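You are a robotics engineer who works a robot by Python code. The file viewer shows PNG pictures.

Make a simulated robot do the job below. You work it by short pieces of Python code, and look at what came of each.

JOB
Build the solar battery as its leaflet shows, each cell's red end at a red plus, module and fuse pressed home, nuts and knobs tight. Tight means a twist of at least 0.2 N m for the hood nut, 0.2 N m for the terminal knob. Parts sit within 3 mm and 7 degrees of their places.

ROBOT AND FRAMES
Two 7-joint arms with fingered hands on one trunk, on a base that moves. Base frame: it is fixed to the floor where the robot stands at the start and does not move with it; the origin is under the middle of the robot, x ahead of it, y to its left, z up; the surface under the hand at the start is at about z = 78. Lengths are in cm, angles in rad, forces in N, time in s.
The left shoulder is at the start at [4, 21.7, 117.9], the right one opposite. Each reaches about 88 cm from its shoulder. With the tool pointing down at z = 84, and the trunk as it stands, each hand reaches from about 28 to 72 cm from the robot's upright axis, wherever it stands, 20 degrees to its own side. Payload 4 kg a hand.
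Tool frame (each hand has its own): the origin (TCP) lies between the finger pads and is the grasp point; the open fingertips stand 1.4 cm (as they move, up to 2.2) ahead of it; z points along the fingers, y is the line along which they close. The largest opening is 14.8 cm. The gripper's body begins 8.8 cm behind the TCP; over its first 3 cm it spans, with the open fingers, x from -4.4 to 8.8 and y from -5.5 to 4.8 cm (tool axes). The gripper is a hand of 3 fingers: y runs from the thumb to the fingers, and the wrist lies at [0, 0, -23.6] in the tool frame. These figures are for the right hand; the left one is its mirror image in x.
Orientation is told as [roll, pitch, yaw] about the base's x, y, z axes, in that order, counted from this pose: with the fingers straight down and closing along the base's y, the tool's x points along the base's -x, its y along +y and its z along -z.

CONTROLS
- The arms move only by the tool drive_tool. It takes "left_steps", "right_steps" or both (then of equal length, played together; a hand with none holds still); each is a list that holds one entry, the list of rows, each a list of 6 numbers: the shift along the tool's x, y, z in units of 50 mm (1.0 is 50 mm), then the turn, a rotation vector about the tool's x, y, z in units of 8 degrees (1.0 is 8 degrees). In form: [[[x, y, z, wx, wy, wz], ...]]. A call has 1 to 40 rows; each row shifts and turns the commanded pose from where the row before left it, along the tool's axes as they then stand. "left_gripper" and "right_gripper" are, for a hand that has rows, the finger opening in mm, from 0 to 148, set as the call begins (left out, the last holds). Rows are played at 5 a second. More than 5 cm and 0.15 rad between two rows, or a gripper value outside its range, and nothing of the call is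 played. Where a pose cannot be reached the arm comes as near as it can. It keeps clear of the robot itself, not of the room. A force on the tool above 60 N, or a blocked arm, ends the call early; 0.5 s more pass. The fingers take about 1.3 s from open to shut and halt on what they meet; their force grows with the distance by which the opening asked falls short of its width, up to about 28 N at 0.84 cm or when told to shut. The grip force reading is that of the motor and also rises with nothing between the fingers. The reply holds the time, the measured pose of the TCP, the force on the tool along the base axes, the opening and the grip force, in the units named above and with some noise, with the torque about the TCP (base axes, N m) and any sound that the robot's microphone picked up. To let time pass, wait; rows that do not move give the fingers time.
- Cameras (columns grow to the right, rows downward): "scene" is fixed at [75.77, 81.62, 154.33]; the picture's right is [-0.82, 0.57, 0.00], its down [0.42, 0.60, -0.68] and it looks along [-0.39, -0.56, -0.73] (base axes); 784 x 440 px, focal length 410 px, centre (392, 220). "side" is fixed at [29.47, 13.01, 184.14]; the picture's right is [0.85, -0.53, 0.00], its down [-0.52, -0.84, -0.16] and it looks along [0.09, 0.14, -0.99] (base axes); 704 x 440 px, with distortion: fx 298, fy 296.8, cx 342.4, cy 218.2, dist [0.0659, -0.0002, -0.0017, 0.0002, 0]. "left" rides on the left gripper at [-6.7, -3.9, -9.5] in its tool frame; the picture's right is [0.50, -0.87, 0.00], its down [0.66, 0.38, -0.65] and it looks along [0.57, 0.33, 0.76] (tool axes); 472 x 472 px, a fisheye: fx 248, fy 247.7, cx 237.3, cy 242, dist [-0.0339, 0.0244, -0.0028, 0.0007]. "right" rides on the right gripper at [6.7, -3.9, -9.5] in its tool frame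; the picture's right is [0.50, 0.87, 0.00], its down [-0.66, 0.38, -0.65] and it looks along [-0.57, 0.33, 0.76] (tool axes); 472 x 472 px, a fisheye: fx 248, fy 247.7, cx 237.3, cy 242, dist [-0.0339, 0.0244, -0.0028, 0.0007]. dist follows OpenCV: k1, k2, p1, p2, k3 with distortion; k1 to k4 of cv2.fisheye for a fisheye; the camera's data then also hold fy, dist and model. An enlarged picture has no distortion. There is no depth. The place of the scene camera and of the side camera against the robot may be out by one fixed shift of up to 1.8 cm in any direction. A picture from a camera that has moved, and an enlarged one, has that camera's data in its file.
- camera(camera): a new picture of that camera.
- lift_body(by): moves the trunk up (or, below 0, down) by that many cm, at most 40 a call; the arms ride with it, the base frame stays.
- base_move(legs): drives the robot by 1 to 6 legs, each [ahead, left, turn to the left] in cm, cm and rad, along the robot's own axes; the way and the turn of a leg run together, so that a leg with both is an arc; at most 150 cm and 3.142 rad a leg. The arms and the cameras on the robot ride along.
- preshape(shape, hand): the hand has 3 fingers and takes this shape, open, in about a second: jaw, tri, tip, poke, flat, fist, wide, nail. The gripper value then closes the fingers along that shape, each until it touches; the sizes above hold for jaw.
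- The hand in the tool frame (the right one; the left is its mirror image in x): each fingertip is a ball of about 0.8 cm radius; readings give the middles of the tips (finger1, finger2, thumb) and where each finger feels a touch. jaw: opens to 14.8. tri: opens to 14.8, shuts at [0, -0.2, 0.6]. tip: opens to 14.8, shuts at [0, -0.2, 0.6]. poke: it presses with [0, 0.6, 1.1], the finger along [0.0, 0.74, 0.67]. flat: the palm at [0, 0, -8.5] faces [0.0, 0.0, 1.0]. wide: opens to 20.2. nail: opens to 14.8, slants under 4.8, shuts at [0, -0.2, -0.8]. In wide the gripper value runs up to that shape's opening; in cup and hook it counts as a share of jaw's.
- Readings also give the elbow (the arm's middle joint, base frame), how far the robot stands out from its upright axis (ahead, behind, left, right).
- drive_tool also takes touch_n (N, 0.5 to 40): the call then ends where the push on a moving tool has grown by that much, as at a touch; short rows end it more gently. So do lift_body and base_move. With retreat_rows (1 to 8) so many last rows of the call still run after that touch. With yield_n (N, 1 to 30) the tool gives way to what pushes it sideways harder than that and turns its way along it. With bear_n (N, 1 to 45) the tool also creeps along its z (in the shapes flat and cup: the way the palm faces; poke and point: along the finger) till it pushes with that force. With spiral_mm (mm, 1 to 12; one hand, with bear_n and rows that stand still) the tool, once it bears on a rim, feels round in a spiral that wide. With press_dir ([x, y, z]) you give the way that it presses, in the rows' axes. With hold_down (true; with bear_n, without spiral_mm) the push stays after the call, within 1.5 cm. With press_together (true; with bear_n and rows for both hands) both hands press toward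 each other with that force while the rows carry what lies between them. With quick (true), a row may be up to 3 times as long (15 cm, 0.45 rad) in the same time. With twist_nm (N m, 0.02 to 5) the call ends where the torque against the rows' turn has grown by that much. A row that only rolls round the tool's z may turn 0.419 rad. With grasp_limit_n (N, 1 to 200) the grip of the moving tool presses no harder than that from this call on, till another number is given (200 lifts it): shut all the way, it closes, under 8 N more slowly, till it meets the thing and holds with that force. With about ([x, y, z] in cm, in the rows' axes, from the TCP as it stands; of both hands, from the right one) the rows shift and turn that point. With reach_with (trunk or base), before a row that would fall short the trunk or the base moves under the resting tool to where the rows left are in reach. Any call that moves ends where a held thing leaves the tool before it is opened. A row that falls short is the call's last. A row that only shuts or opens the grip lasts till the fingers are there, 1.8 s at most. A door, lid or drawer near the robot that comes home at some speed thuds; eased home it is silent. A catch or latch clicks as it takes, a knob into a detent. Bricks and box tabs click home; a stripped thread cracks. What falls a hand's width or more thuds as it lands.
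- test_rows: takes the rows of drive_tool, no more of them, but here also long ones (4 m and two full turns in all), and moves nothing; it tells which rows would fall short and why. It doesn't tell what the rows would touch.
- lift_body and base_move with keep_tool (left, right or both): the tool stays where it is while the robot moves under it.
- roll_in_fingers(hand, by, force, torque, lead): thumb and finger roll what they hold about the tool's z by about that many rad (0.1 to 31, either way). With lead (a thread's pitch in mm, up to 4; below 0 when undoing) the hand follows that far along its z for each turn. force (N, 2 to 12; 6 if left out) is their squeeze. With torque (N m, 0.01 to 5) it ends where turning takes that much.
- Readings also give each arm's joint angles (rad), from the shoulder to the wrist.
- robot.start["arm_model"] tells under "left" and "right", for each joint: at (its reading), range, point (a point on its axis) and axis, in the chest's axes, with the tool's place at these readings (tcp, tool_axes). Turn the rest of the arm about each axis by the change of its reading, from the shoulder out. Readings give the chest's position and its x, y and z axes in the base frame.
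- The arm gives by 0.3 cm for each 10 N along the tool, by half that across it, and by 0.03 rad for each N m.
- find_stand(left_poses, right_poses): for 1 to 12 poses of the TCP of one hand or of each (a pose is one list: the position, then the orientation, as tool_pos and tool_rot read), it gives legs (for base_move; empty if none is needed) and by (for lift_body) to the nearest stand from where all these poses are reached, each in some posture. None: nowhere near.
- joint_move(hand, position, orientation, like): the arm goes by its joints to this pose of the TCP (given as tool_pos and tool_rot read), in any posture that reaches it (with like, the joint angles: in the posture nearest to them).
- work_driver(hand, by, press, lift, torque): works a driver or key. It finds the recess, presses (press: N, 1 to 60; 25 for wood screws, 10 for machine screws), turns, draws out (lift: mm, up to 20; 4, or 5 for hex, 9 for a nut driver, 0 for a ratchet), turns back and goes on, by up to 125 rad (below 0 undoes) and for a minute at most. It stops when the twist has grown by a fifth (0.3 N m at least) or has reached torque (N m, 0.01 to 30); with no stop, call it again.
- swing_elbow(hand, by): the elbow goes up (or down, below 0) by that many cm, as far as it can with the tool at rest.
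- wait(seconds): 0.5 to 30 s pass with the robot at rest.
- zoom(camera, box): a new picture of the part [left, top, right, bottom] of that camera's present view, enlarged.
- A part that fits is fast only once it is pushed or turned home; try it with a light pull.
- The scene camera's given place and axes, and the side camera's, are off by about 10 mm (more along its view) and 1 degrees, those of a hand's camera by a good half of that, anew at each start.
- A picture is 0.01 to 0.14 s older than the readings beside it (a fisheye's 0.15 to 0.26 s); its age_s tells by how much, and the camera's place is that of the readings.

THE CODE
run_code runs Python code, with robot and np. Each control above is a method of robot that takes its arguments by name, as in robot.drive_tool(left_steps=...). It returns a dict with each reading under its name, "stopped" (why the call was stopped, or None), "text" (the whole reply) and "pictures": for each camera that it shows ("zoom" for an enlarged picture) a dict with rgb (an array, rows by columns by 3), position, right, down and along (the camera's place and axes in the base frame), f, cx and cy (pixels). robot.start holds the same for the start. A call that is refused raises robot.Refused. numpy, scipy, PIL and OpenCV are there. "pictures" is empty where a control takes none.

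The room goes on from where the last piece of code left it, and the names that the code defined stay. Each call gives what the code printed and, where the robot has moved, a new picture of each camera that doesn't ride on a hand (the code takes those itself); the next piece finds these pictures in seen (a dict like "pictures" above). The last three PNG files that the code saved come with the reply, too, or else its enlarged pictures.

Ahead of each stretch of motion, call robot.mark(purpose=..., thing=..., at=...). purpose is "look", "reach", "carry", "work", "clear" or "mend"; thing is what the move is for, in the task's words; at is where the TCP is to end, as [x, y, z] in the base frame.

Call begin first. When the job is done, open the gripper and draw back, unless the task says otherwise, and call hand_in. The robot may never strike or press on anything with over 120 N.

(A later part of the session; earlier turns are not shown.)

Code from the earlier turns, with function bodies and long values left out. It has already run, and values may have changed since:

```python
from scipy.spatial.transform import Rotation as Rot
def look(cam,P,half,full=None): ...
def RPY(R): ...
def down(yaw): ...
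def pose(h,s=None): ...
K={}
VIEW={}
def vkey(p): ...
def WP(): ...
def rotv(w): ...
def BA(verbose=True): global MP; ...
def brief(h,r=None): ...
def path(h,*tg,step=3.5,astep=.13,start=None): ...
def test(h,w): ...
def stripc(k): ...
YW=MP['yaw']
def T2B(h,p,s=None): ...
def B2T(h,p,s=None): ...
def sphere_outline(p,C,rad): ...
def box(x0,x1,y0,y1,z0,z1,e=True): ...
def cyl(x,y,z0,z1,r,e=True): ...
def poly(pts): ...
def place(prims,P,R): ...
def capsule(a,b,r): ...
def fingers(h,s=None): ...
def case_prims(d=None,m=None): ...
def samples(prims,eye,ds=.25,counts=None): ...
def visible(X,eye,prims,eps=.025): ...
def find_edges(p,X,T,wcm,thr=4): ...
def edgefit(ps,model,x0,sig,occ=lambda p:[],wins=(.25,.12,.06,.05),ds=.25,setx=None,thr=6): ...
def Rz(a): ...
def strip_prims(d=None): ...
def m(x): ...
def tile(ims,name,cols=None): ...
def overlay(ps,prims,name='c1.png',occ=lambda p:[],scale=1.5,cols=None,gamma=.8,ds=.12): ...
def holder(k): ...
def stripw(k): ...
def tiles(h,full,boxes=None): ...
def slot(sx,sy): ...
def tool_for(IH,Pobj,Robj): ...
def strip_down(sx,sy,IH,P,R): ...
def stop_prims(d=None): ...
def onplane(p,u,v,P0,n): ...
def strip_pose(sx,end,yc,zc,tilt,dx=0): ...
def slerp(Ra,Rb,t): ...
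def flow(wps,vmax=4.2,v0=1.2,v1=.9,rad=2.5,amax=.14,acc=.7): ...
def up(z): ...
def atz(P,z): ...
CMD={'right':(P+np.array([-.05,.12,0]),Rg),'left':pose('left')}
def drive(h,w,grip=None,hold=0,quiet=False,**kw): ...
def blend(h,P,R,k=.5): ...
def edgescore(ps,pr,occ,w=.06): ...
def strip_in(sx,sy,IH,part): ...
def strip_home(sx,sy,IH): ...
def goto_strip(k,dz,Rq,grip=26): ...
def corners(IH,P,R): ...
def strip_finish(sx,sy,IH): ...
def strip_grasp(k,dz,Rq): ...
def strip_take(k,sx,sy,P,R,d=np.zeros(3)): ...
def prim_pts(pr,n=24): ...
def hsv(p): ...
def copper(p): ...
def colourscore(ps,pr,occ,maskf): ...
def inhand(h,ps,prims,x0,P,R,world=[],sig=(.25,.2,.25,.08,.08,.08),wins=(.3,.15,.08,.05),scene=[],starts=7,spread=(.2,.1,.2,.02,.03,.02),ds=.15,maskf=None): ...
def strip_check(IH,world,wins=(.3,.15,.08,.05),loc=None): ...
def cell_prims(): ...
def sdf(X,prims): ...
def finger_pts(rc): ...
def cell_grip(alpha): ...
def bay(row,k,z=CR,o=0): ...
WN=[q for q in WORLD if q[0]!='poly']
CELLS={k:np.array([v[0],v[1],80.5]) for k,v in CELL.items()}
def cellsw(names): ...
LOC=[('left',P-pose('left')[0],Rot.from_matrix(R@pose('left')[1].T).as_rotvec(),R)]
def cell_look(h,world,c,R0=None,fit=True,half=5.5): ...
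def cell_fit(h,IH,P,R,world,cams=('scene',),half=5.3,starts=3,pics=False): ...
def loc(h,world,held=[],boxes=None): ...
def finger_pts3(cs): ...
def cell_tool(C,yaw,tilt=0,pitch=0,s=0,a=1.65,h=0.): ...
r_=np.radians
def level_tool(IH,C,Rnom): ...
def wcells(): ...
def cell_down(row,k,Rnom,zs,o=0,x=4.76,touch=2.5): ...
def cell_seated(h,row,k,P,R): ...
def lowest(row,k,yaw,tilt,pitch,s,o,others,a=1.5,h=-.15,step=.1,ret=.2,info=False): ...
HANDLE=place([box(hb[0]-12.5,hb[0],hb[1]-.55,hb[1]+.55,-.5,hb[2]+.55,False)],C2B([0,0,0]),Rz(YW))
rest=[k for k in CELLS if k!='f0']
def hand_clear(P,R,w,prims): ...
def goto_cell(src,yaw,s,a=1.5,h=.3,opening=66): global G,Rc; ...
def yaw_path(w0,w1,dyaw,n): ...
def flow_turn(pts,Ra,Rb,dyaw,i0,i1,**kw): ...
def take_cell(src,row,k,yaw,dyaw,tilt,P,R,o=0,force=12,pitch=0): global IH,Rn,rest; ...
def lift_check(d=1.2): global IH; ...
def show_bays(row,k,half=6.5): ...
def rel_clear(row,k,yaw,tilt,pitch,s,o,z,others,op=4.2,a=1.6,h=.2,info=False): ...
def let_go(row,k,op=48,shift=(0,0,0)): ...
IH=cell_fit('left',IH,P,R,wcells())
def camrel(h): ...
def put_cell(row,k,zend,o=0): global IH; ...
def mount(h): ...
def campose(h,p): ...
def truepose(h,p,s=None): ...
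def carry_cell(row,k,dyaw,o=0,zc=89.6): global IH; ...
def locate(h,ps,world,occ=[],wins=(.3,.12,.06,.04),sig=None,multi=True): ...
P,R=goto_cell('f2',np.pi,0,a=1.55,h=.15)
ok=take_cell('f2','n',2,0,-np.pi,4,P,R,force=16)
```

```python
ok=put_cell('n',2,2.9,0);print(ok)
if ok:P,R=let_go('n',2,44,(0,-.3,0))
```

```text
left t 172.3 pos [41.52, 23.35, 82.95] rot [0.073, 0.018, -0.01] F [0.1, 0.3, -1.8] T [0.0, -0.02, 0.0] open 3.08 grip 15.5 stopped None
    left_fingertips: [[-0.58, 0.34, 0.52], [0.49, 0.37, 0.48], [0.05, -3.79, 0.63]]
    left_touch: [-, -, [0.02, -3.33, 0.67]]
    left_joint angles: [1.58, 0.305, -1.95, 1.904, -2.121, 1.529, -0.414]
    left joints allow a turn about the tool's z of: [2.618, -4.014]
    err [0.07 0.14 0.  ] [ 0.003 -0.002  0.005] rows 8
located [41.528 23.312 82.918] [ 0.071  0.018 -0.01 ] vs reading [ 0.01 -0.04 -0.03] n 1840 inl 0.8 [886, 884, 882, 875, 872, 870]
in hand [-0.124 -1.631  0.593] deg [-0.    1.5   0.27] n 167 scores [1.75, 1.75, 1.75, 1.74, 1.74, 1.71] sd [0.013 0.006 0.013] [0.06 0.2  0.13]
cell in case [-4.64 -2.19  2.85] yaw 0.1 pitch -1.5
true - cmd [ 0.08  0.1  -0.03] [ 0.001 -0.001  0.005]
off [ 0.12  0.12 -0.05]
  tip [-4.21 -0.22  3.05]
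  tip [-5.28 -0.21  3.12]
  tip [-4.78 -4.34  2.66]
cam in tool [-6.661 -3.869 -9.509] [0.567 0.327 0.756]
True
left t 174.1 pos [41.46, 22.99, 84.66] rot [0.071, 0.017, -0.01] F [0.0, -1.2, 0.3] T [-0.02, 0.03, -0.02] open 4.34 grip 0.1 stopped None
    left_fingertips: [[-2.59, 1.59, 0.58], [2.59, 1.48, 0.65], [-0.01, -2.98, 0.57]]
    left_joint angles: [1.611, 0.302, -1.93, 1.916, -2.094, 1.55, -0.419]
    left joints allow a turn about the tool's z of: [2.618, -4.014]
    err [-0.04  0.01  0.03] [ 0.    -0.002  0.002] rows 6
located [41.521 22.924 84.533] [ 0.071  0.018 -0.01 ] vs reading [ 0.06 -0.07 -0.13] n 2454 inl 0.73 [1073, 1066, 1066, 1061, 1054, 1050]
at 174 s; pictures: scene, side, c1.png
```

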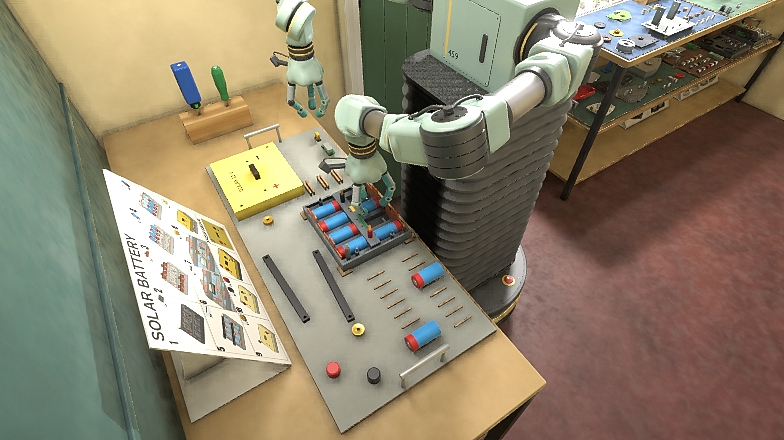

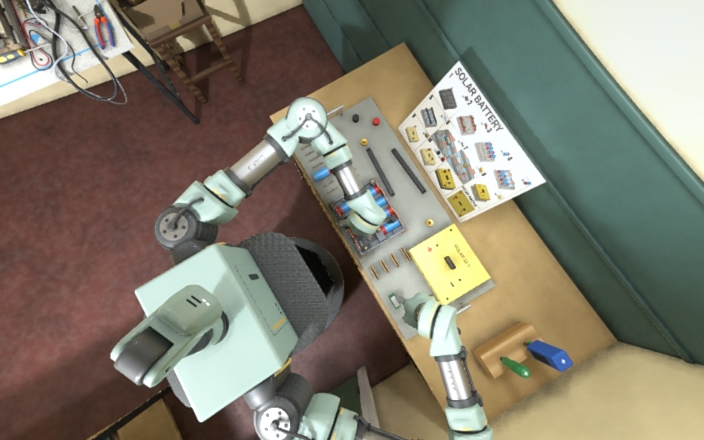

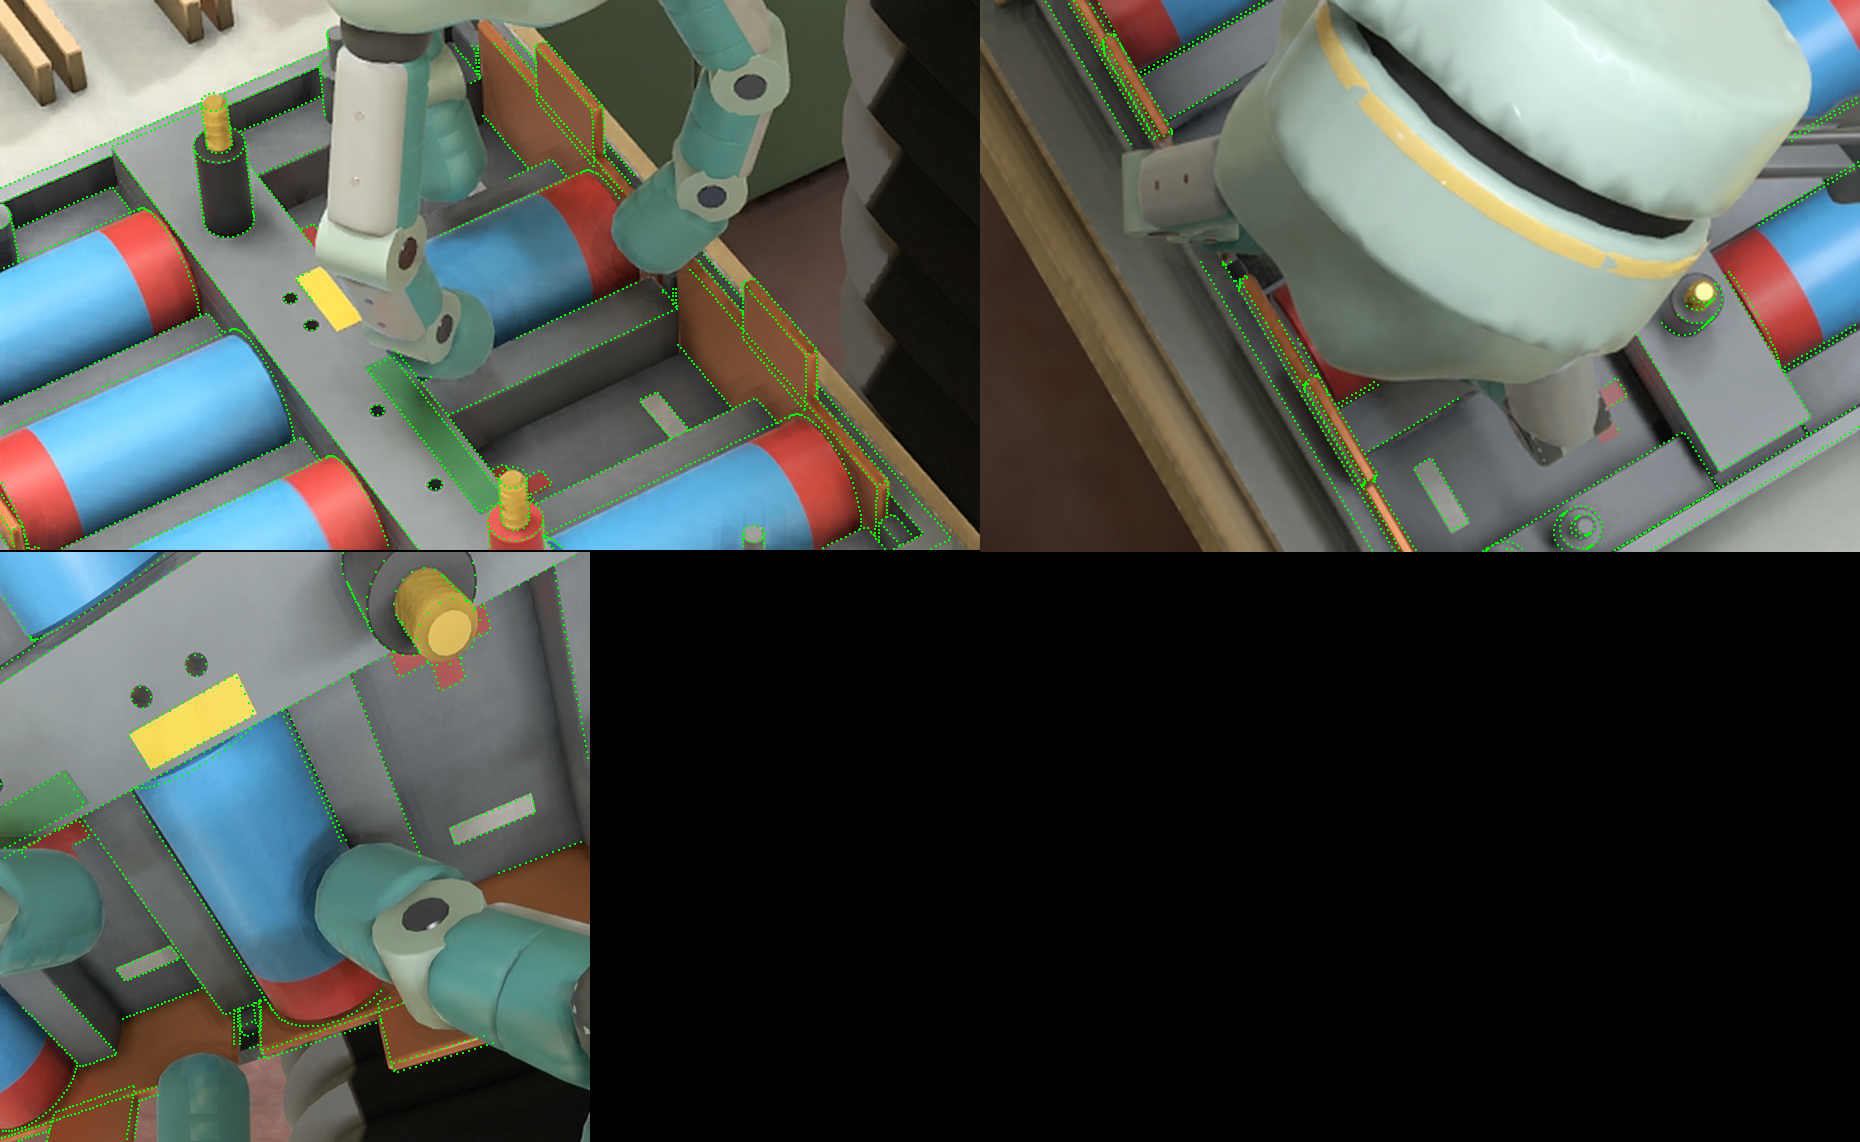

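```python
blend('left',P,R,.4)
a=look('scene',CELLS['f3'],6);b=look('side',CELLS['f3'],6)
c0=CELLS['f3'].copy()
x,info=edgefit([a],lambda x:place(cell_prims(),c0+[x[0],x[1],0],Rz(YW+x[2])),np.zeros(3),(.3,.3,.05),wins=(.3,.15,.08));print(x,info['n'],info['inl'])
CELLS['f3']=c0+[x[0],x[1],0]
G,Rc=cell_tool(CELLS['f3'],0,r_(14),0,1.6,1.55,.2)
print([hand_clear(G+up(z),Rc,6.6,HANDLE) for z in(0,1,2,3,4,5)],hand_clear(G,Rc,6.6,cellsw(['f3'])),[hand_clear(G+up(z),Rc,6.6,cellsw(['f3'])) for z in(.5,1,2,3)])
overlay([a,b],cellsw(rest),scale=1.25)
```

```text
true - cmd [ 0.03 -0.06 -0.09] [-0.    -0.001  0.002]
[0.014 0.063 0.005] 109 0.8
[0.57, 0.57, 0.57, 0.57, 0.6, 1.08] 0.34 [0.3, 0.34, 0.68, 1.27]
at 174 s; pictures: c1.png
```

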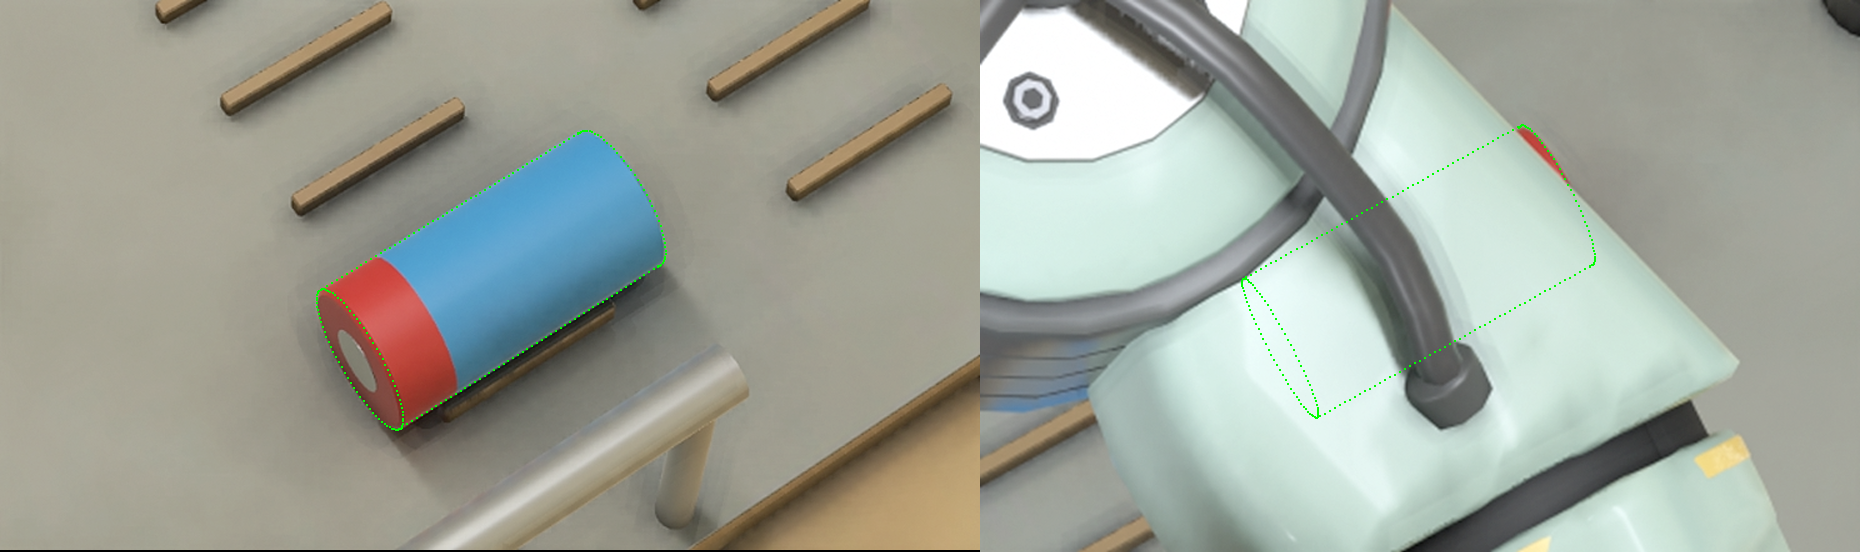

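```python
def goto_cell(src,yaw,s,a=1.5,h=.3,opening=66,tilt=0):
    global G,Rc
    G,Rc=cell_tool(CELLS[src],yaw,r_(tilt),0,s,a,h)
    print('clear of others',hand_clear(G,Rc,opening/10,cellsw([k for k in rest if k!=src])+HANDLE+WN),'of it',hand_clear(G,Rc,opening/10,cellsw([src])))
    C,Q=CMD['left'];zc=89.3
    w=flow([(C,Q),(atz(C,zc),Q),(atz(G,zc-1.5),Rc),(G,Rc)],v0=1,v1=.6,rad=2.2)
    n=[i for i,(p,_) in enumerate(w) if p[2]>87.3][0]
    if not test('left',w):return
    robot.mark(purpose='clear',thing='cell',at=list(map(float,w[n][0])))
    drive('left',w[:n+1],quiet=True)
    robot.mark(purpose='reach',thing='cell',at=list(map(float,G)))
    drive('left',w[n:],grip=opening,hold=1)
    P,R=loc('left',wcells());blend('left',P,R,.7);o=R.T@(CELLS[src]-P);print('cell in tool',o,'aim',Rc.T@(CELLS[src]-G))
    overlay([look('left',CELLS[src],5.5),look('scene',P,6.5)],wcells(),occ=lambda p:fingers('left'));return P,R
P,R=goto_cell('f3',0,1.6,a=1.55,h=.2,opening=65,tilt=16)
```

```text
clear of others 0.64 of it 0.29
every row is in reach
left t 178.5 pos [52.34, 58.01, 81.79] rot [0.275, 0.002, -0.031] F [0.9, -0.3, -0.4] T [-0.03, -0.02, -0.01] open 6.42 grip 0.1 stopped None
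    left_fingertips: [[-3.49, 2.07, 0.62], [3.54, 2.03, 0.59], [-0.02, -4.04, 0.6]]
    left_touch: [-, -, [-0.01, -3.3, 0.57]]
    left_joint angles: [1.67, 0.817, -2.176, 1.538, -2.124, 1.44, -1.237]
    left joints allow a turn about the tool's z of: [1.745, -4.712]
    err [0.09 0.05 0.02] [-0.004  0.002 -0.003] rows 13
located [52.246 58.063 81.746] [ 0.276  0.006 -0.032] vs reading [-0.09  0.05 -0.04] n 210 inl 0.68 [85, 81, 79, 78, 78, 77]
true - cmd [-0.    0.1  -0.03] [-0.003  0.006 -0.004]
cell in tool [ 1.584 -1.645  0.839] aim [ 1.6  -1.55  0.88]
at 179 s; pictures: scene, side, c1.png
```

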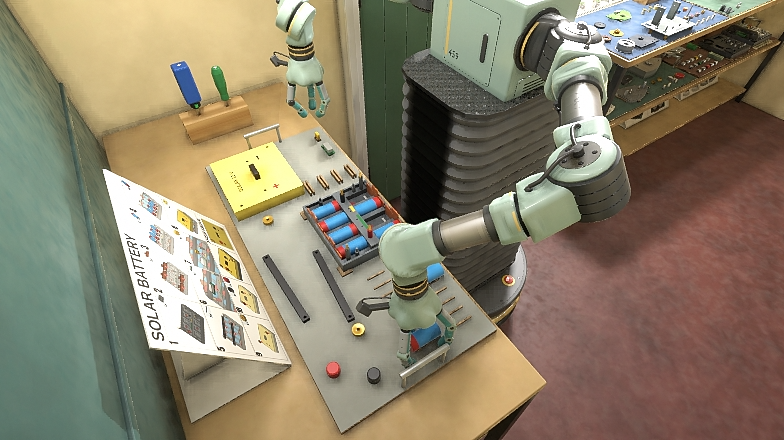

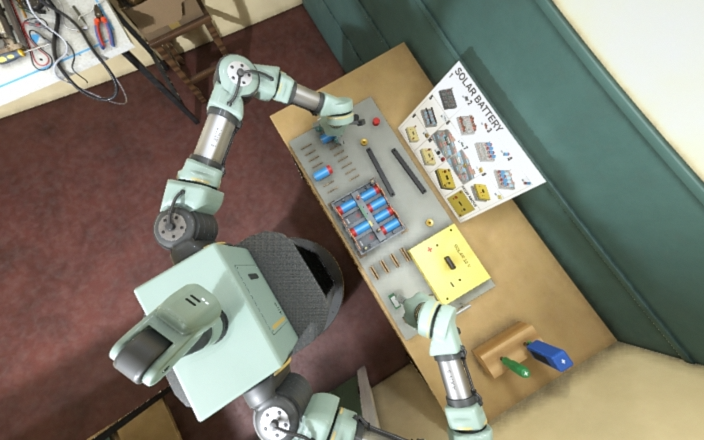

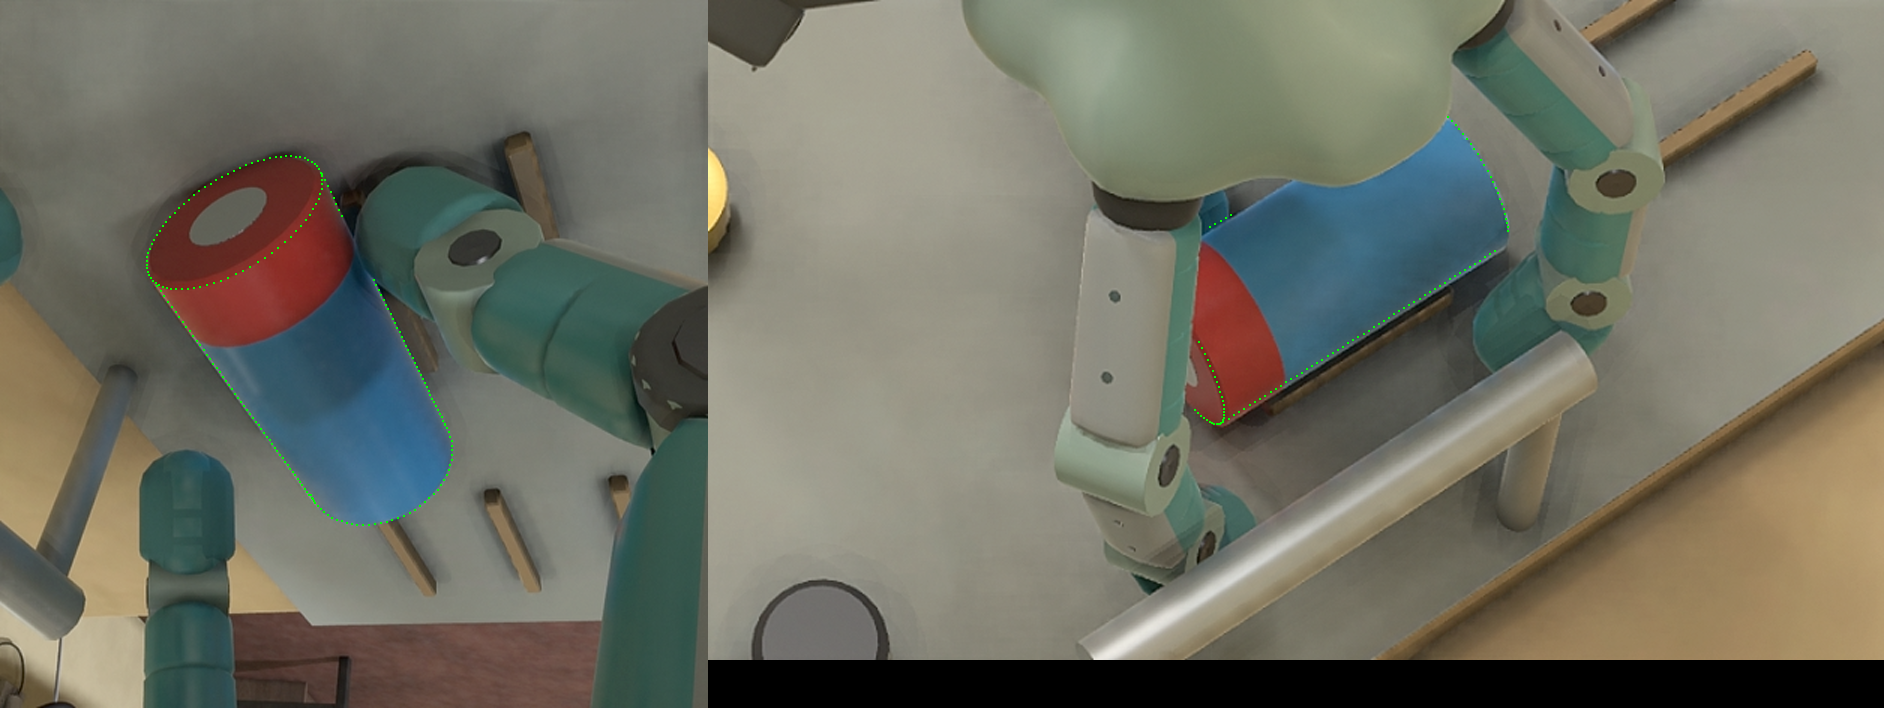

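```python
K['f3_knB']=look('left',np.array([62.7,57.8,80]),3)
ok=take_cell('f3','n',3,0,0,8,P,R,force=20)
if ok:
    robot.mark(purpose='carry',thing='cell',at=list(map(float,bay('n',3,4.2))))
    if lift_check():carry_cell('n',3,0,o=.25)
```

```text
left t 181.6 pos [52.19, 57.89, 81.87] rot [0.283, -0.004, -0.031] F [1.3, 0.7, -0.4] T [-0.01, -0.03, 0.0] open 2.96 grip 19.8 stopped None
    left_mean force: [0.25, 0.31, 0.39]
    left_fingertips: [[-0.36, 0.27, 0.6], [0.66, 0.26, 0.57], [0.03, -3.78, 0.46]]
    left_touch: [-, -, [-0.03, -3.43, 0.72]]
    left_joint angles: [1.672, 0.813, -2.178, 1.545, -2.133, 1.443, -1.225]
    left joints allow a turn about the tool's z of: [1.745, -4.712]
code25:119: RuntimeWarning: Mean of empty slice.
  return x,dict(n=len(r),inl=round(float((np.abs(r)<.45).mean()),2),sd=sd)
numpy/_core/_methods.py:144: RuntimeWarning: invalid value encountered in scalar divide
  ret = ret.dtype.type(ret / rcount)
Traceback (most recent call last):
  File "code105", line 2, in <module>
    ok=take_cell('f3','n',3,0,0,8,P,R,force=20)
  File "code70", line 22, in take_cell
    P,R=loc('left',wcells(),(cell_prims(),IH));IH=cell_fit('left',IH,P,R,wcells())
        ~~~^^^^^^^^^^^^^^^^^^^^^^^^^^^^^^^^^^^
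  File "code57", line 11, in loc
    return locate(h,tl,world,occ=place(held[0],P+R@held[1][0],R@held[1][1]) if held else [])
  File "code100", line 15, in locate
    P,R=truepose(h,ps[0]);print('located',P.round(3),RPY(R).round(4),'vs reading',(P-pose(h)[0]).round(2),'n',info['n'],'inl',info['inl'],sorted([int(a[0]) for a in res])[::-1][:6])
                                                                                                                                                  ~~~^^^^^^
ValueError: cannot convert float NaN to integer
at 182 s; pictures: scene, side, 925_zoom.png, 926_zoom.png, 927_zoom.png
```

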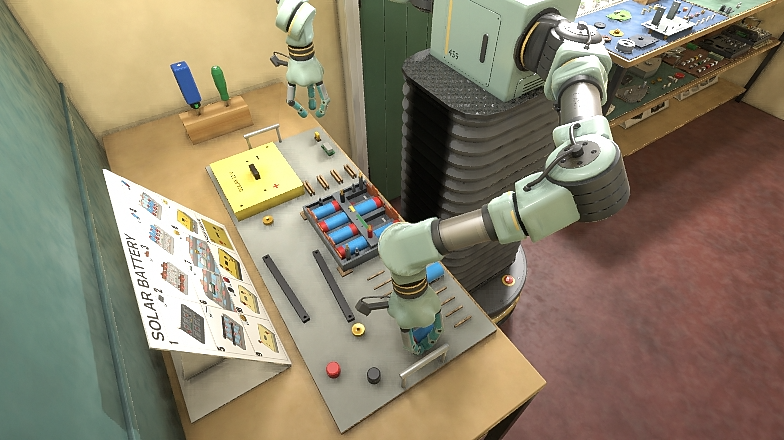

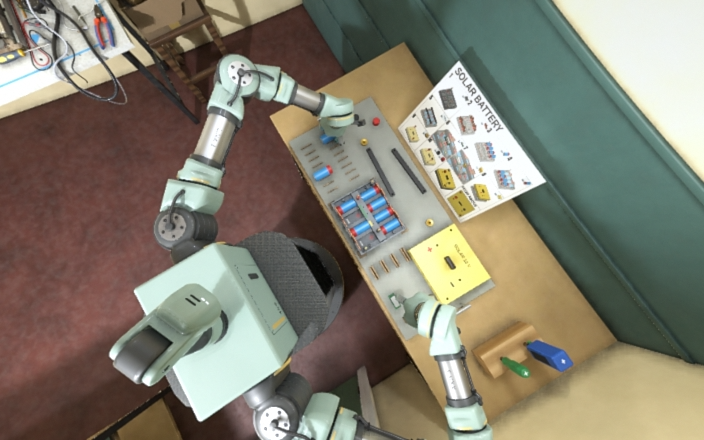

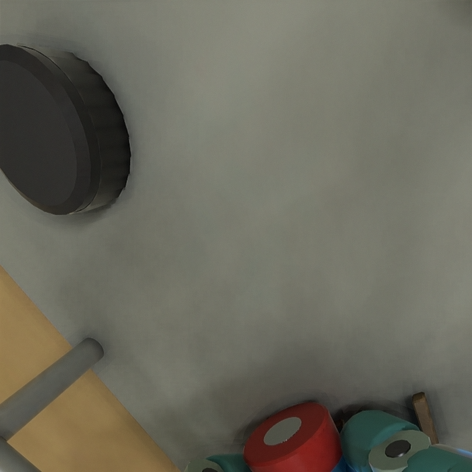

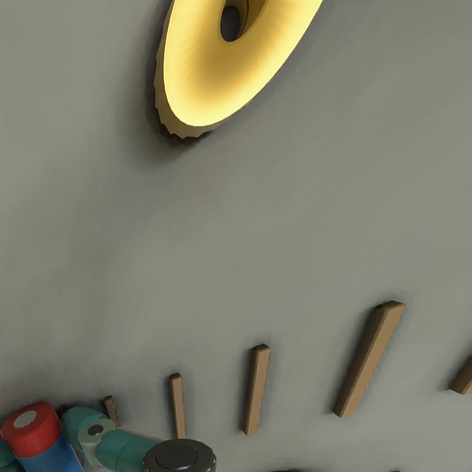

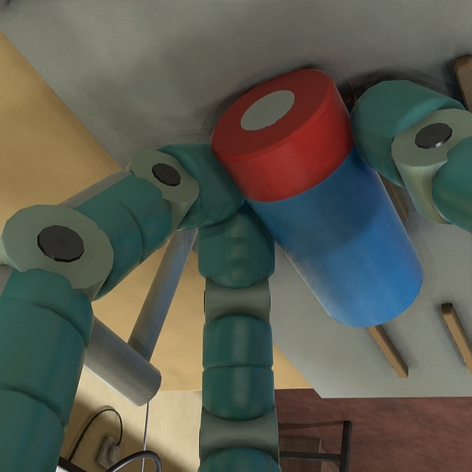

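```python
import warnings;warnings.filterwarnings('ignore')
_locate=locate
def locate(h,ps,world,occ=[],**kw):
    try:
        P,R=_locate(h,ps,world,occ,**kw)
        if np.isfinite(P).all():return P,R
    except ValueError:pass
    VIEW[ps[0].get('vk') or vkey(ps[0])]=np.zeros(6);P,R=truepose(h,ps[0]);print('no landmarks; camera pose',P.round(2));return P,R
Rn=Rz(YW)@down(0)@rotv([-r_(8),0,0])
P,R=loc('left',wcells(),(cell_prims(),IH));IH=cell_fit('left',IH,P,R,wcells(),cams=())
robot.mark(purpose='carry',thing='cell',at=list(map(float,bay('n',3,4.2))))
C,Q=CMD['left'];z0=IH[0][2]
drive('left',[(C,Q),(C+up(.3),Q),(C+up(.72),Q),(C+up(1.2),Q)],hold=2)
P,R=loc('left',wcells(),(cell_prims(),IH));IH=cell_fit('left',IH,P,R,wcells(),cams=());print('slip',IH[0][2]-z0)
if IH[0][2]-z0<.2:carry_cell('n',3,0,o=.25)
```

```text
no landmarks; camera pose [52.4  57.86 81.79]
in hand [ 1.605 -1.687  0.863] deg [-0.   -0.38  0.14] n 134 scores [1.8, 1.8, 1.79, 1.79, 1.77, 1.06] sd [0.017 0.007 0.022] [0.06 0.22 0.12]
cell in case [ 3.55 32.85  1.12] yaw -0.4 pitch 0.4
left t 182.7 pos [52.34, 57.99, 82.96] rot [0.283, -0.006, -0.031] F [-1.4, -0.3, -1.0] T [0.01, -0.01, 0.0] open 2.95 grip 19.8 stopped None
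    left_mean force: [0.13, -0.41, -0.95]
    left_fingertips: [[-0.36, 0.27, 0.6], [0.66, 0.26, 0.57], [0.03, -3.78, 0.46]]
    left_touch: [-, -, [0.05, -3.39, 0.8]]
    left_joint angles: [1.698, 0.819, -2.182, 1.56, -2.129, 1.464, -1.234]
    left joints allow a turn about the tool's z of: [1.745, -4.712]
    err [ 0.09  0.03 -0.01] [ 0.004 -0.006 -0.003] rows 5
located [52.317 57.89  82.768] [ 0.283 -0.004 -0.03 ] vs reading [-0.02 -0.1  -0.19] n 10 inl 0.8 [5, 5, 5, 5, 4, 4]
in hand [ 1.626 -1.696  0.924] deg [ 0.   -1.67 -0.72] n 139 scores [1.8, 1.79, 1.79, 1.78, 1.78, 1.78] sd [0.018 0.007 0.022] [0.06 0.19 0.12]
cell in case [ 3.45 32.89  2.04] yaw -0.1 pitch 2.3
slip 0.06091839079104644
every row is in reach
left t 187.0 pos [43.17, 18.5, 87.18] rot [0.145, 0.032, -0.037] F [0.7, -0.1, -2.1] T [0.02, -0.04, 0.0] open 2.9 grip 19.8 stopped None
    left_mean force: [-0.32, -0.01, -1.55]
    left_fingertips: [[-0.36, 0.27, 0.6], [0.66, 0.26, 0.57], [0.03, -3.78, 0.46]]
    left_touch: [-, -, [0.06, -3.39, 0.58]]
    left_joint angles: [1.642, 0.14, -1.89, 1.735, -2.03, 1.676, -0.539]
    left joints allow a turn about the tool's z of: [2.443, -4.014]
    err [ 0.07 -0.25  0.13] [ 0.005 -0.005 -0.004] rows 18
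located [43.179 18.486 87.071] [ 0.143  0.037 -0.034] vs reading [ 0.01 -0.01 -0.11] n 2710 inl 0.72 [1193, 1192, 1175, 1156, 1154, 1137]
in hand [ 1.609 -1.707  1.007] deg [ 0.   -1.61 -0.28] n 209 scores [1.81, 1.81, 1.8, 1.8, 1.8, 1.8] sd [0.008 0.005 0.008] [0.06 0.14 0.11]
cell in case [-4.66 -6.92  6.53] yaw -0.0 pitch 1.7
true - cmd [ 0.08 -0.27  0.02] [ 0.004 -0.    -0.001]
at 187 s; pictures: scene, side, c1.png
```

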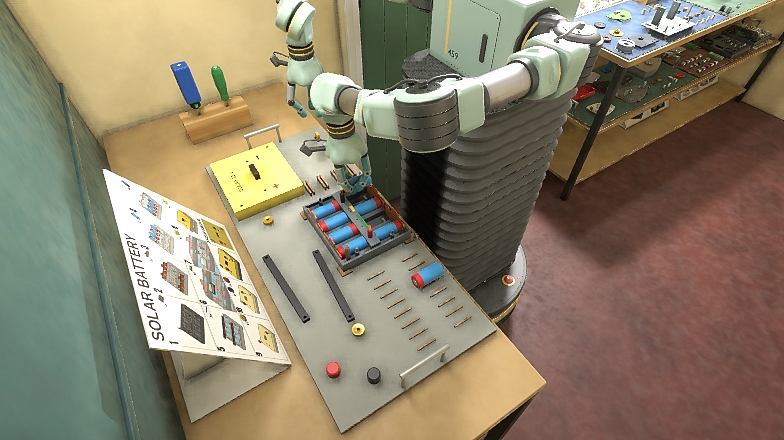

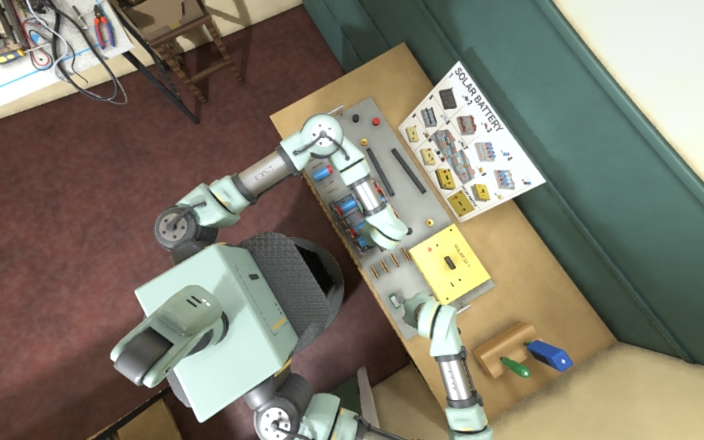

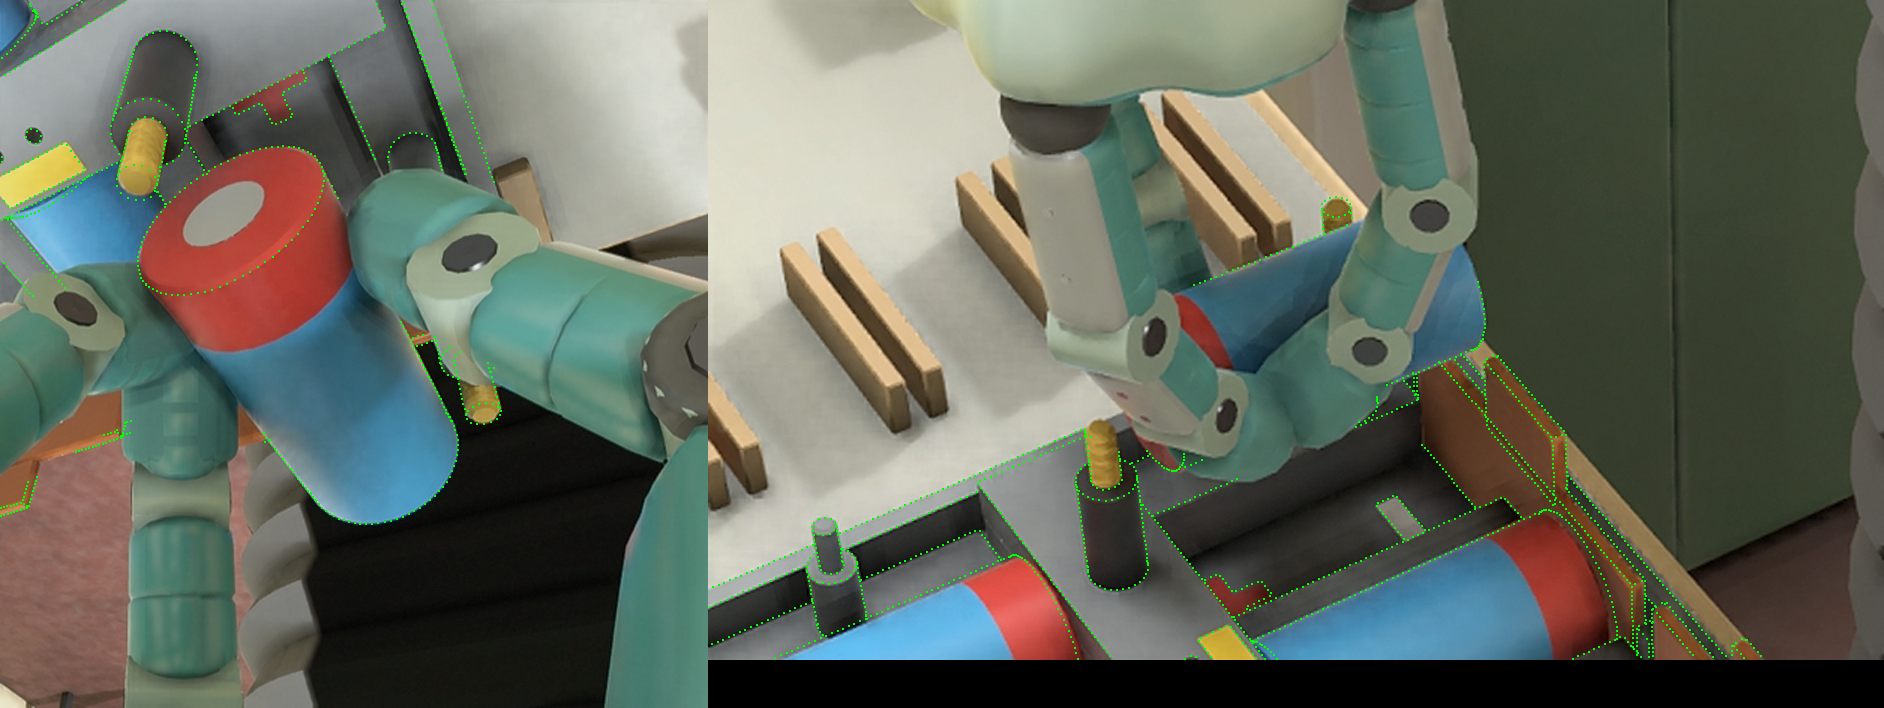

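```python
ok=put_cell('n',3,3.15,.22);print(ok)
if ok:P,R=let_go('n',3,46,(0,-.1,0))
```

```text
left t 189.0 pos [43.12, 18.85, 83.77] rot [0.142, 0.058, -0.036] F [0.6, 0.3, -1.1] T [0.03, -0.05, -0.01] open 2.9 grip 20.2 stopped None
    left_fingertips: [[-0.36, 0.27, 0.6], [0.66, 0.26, 0.57], [0.03, -3.78, 0.46]]
    left_touch: [-, -, [0.05, -3.43, 0.62]]
    left_joint angles: [1.578, 0.14, -1.922, 1.693, -2.047, 1.634, -0.552]
    left joints allow a turn about the tool's z of: [2.443, -4.014]
    err [-0.    0.13  0.13] [ 0.002 -0.008 -0.002] rows 6
located [43.167 18.84  83.814] [ 0.139  0.063 -0.035] vs reading [ 0.05 -0.01  0.04] n 1997 inl 0.77 [909, 906, 899, 896, 895, 892]
in hand [ 1.645 -1.708  1.128] deg [ 0.    1.73 -0.09] n 139 scores [1.7, 1.7, 1.69, 1.65, 1.64, 1.63] sd [0.013 0.007 0.011] [0.06 0.18 0.16]
cell in case [-4.76 -6.55  3.21] yaw 0.3 pitch -1.5
true - cmd [0.05 0.12 0.18] [-0.    -0.003 -0.001]
off [0.   0.14 0.06]
  tip [-2.69 -4.68  3.88]
  tip [-3.71 -4.69  3.97]
  tip [-3.14 -8.71  3.48]
cam in tool [-6.673 -3.851 -9.209] [0.567 0.325 0.757]
True
left t 192.2 pos [43.02, 18.83, 85.27] rot [0.14, 0.06, -0.036] F [0.0, -0.3, -0.8] T [0.01, 0.01, -0.02] open 4.68 grip 0.1 stopped None
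    left_fingertips: [[-2.82, 1.55, 0.53], [2.69, 1.45, 0.64], [0.04, -3.09, 0.59]]
    left_joint angles: [1.607, 0.143, -1.908, 1.705, -2.026, 1.651, -0.56]
    left joints allow a turn about the tool's z of: [2.443, -4.014]
    err [-0.13  0.13 -0.19] [ 0.001 -0.004 -0.001] rows 6
located [43.145 18.795 84.96 ] [ 0.139  0.062 -0.034] vs reading [ 0.12 -0.03 -0.31] n 2304 inl 0.72 [968, 945, 919, 910, 908, 891]
at 192 s; pictures: scene, side, c1.png
```

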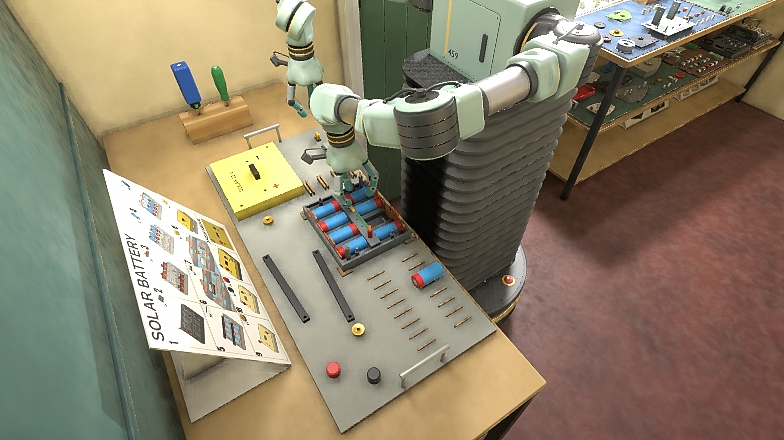

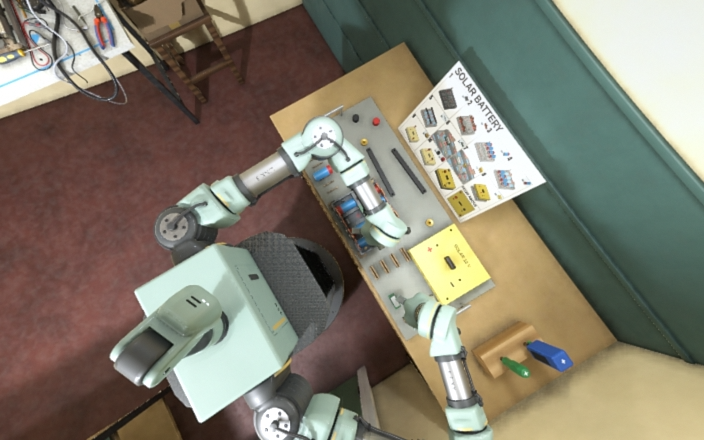

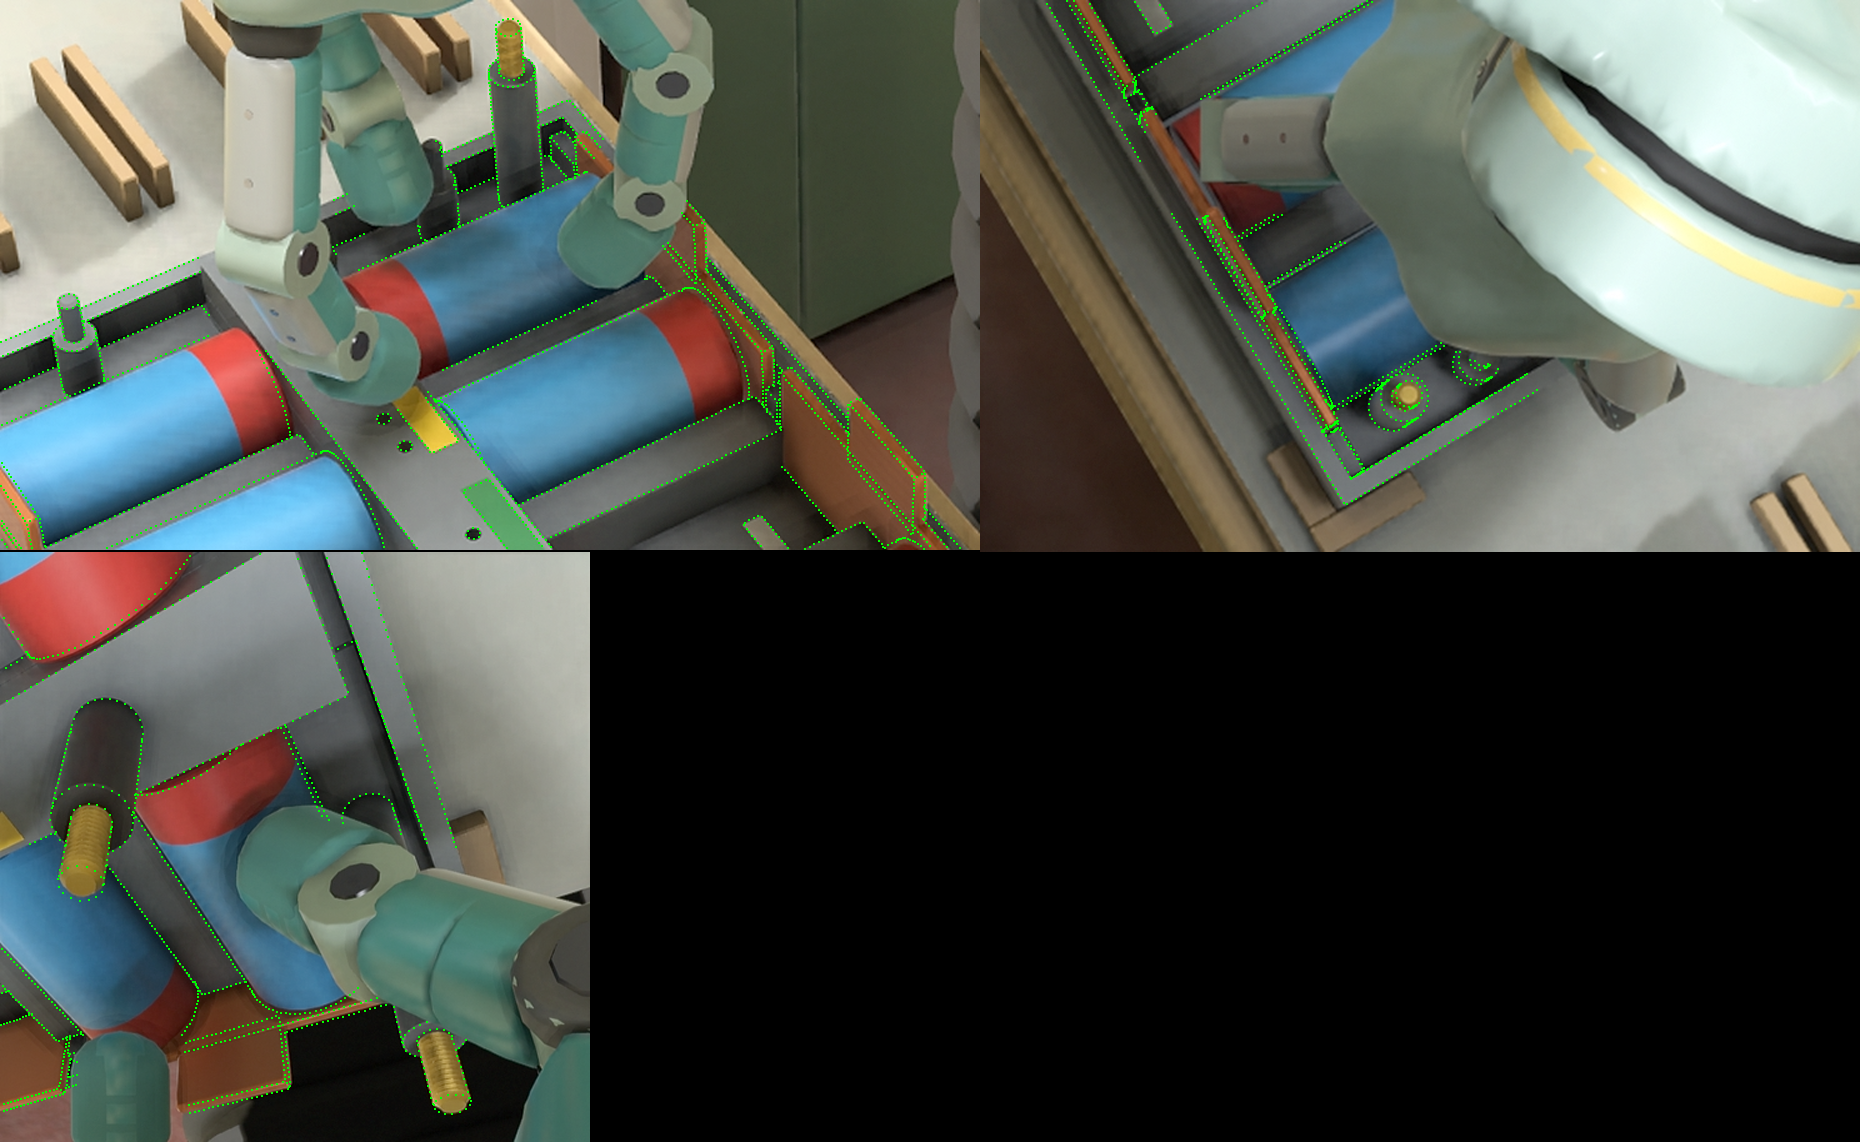

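```python
blend('left',P,R,.3)
print([lowest('n',1,np.pi,r_(t),0,0,0,[('n',2),('n',0)],1.6,.2) for t in(-4,0,4)],rel_clear('n',1,np.pi,r_(2),0,0,0,3.0,[('n',2),('n',0)],4.4,info=True))
def goto_cell(src,yaw,s,a=1.5,h=.3,opening=66,tilt=0,dyaw=0):
    global G,Rc
    G,Rc=cell_tool(CELLS[src],yaw,r_(tilt),0,s,a,h)
    print('clear of others',hand_clear(G,Rc,opening/10,cellsw([k for k in rest if k!=src])+HANDLE+WN),'of it',hand_clear(G,Rc,opening/10,cellsw([src])))
    C,Q=CMD['left'];zc=89.3;b=np.sign(dyaw)*np.array([.12,.2,0])
    w=flow_turn([C,atz(C,zc),atz(G-b,zc-1.5),G-b],Q,Rc,dyaw,1,2,v0=1,v1=.6,rad=2.2)
    n=[i for i,(p,_) in enumerate(w) if p[2]>87.3][0]
    if not test('left',w):return
    robot.mark(purpose='clear',thing='cell',at=list(map(float,w[n][0])))
    drive('left',w[:n+1],quiet=True)
    robot.mark(purpose='reach',thing='cell',at=list(map(float,G)))
    drive('left',w[n:],grip=opening,hold=1);CMD['left']=(CMD['left'][0]+b,CMD['left'][1])
    P,R=loc('left',wcells());blend('left',P,R,.7);o=R.T@(CELLS[src]-P);print('cell in tool',o,'aim',Rc.T@(CELLS[src]-G))
    overlay([look('left',CELLS[src],5.5),look('scene',P,6.5)],wcells(),occ=lambda p:fingers('left'));return P,R
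P,R=goto_cell('n1',np.pi,0,a=1.55,h=.25,opening=68,dyaw=np.pi)
```

```text
true - cmd [-0.01  0.09 -0.5 ] [-0.001 -0.002  0.001]
held 0.4 [-4.8  4.5  3.1] [-4.8  6.9  1.6]
asym -0.1 [-4.8  5.1  3.1] [-4.8  6.9  1.6]
sym -0.35 [-4.8  3.7  3.2] [-4.8  2.3  1.6]
[1.3, 1.2, 1.4] [0.4, -0.1, -0.35]
clear of others 6.32 of it 0.44
every row is in reach
left t 199.5 pos [40.9, 44.2, 81.29] rot [0.0, 0.002, 3.111] F [0.9, -0.6, 0.8] T [-0.03, -0.01, -0.03] open 6.78 grip 0.1 stopped None
    left_fingertips: [[-3.72, 2.12, 0.56], [3.68, 2.02, 0.65], [-0.02, -4.22, 0.56]]
    left_joint angles: [1.171, 0.962, -1.463, 2.073, -2.44, 1.789, 2.096]
    left joints allow a turn about the tool's z of: [5.585, -1.222]
    err [-0.04  0.01 -0.14] [-0.    -0.002 -0.002] rows 27
located [41.034 44.461 81.36 ] [-0.001  0.002  3.112] vs reading [0.13 0.26 0.07] n 308 inl 0.82 [136, 136, 134, 133, 121, 121]
true - cmd [-0.03  0.07 -0.07] [ 0.001 -0.002 -0.001]
cell in tool [ 0.025 -1.481  0.862] aim [-0.   -1.55  0.93]
at 199 s; pictures: scene, side, c1.png
```

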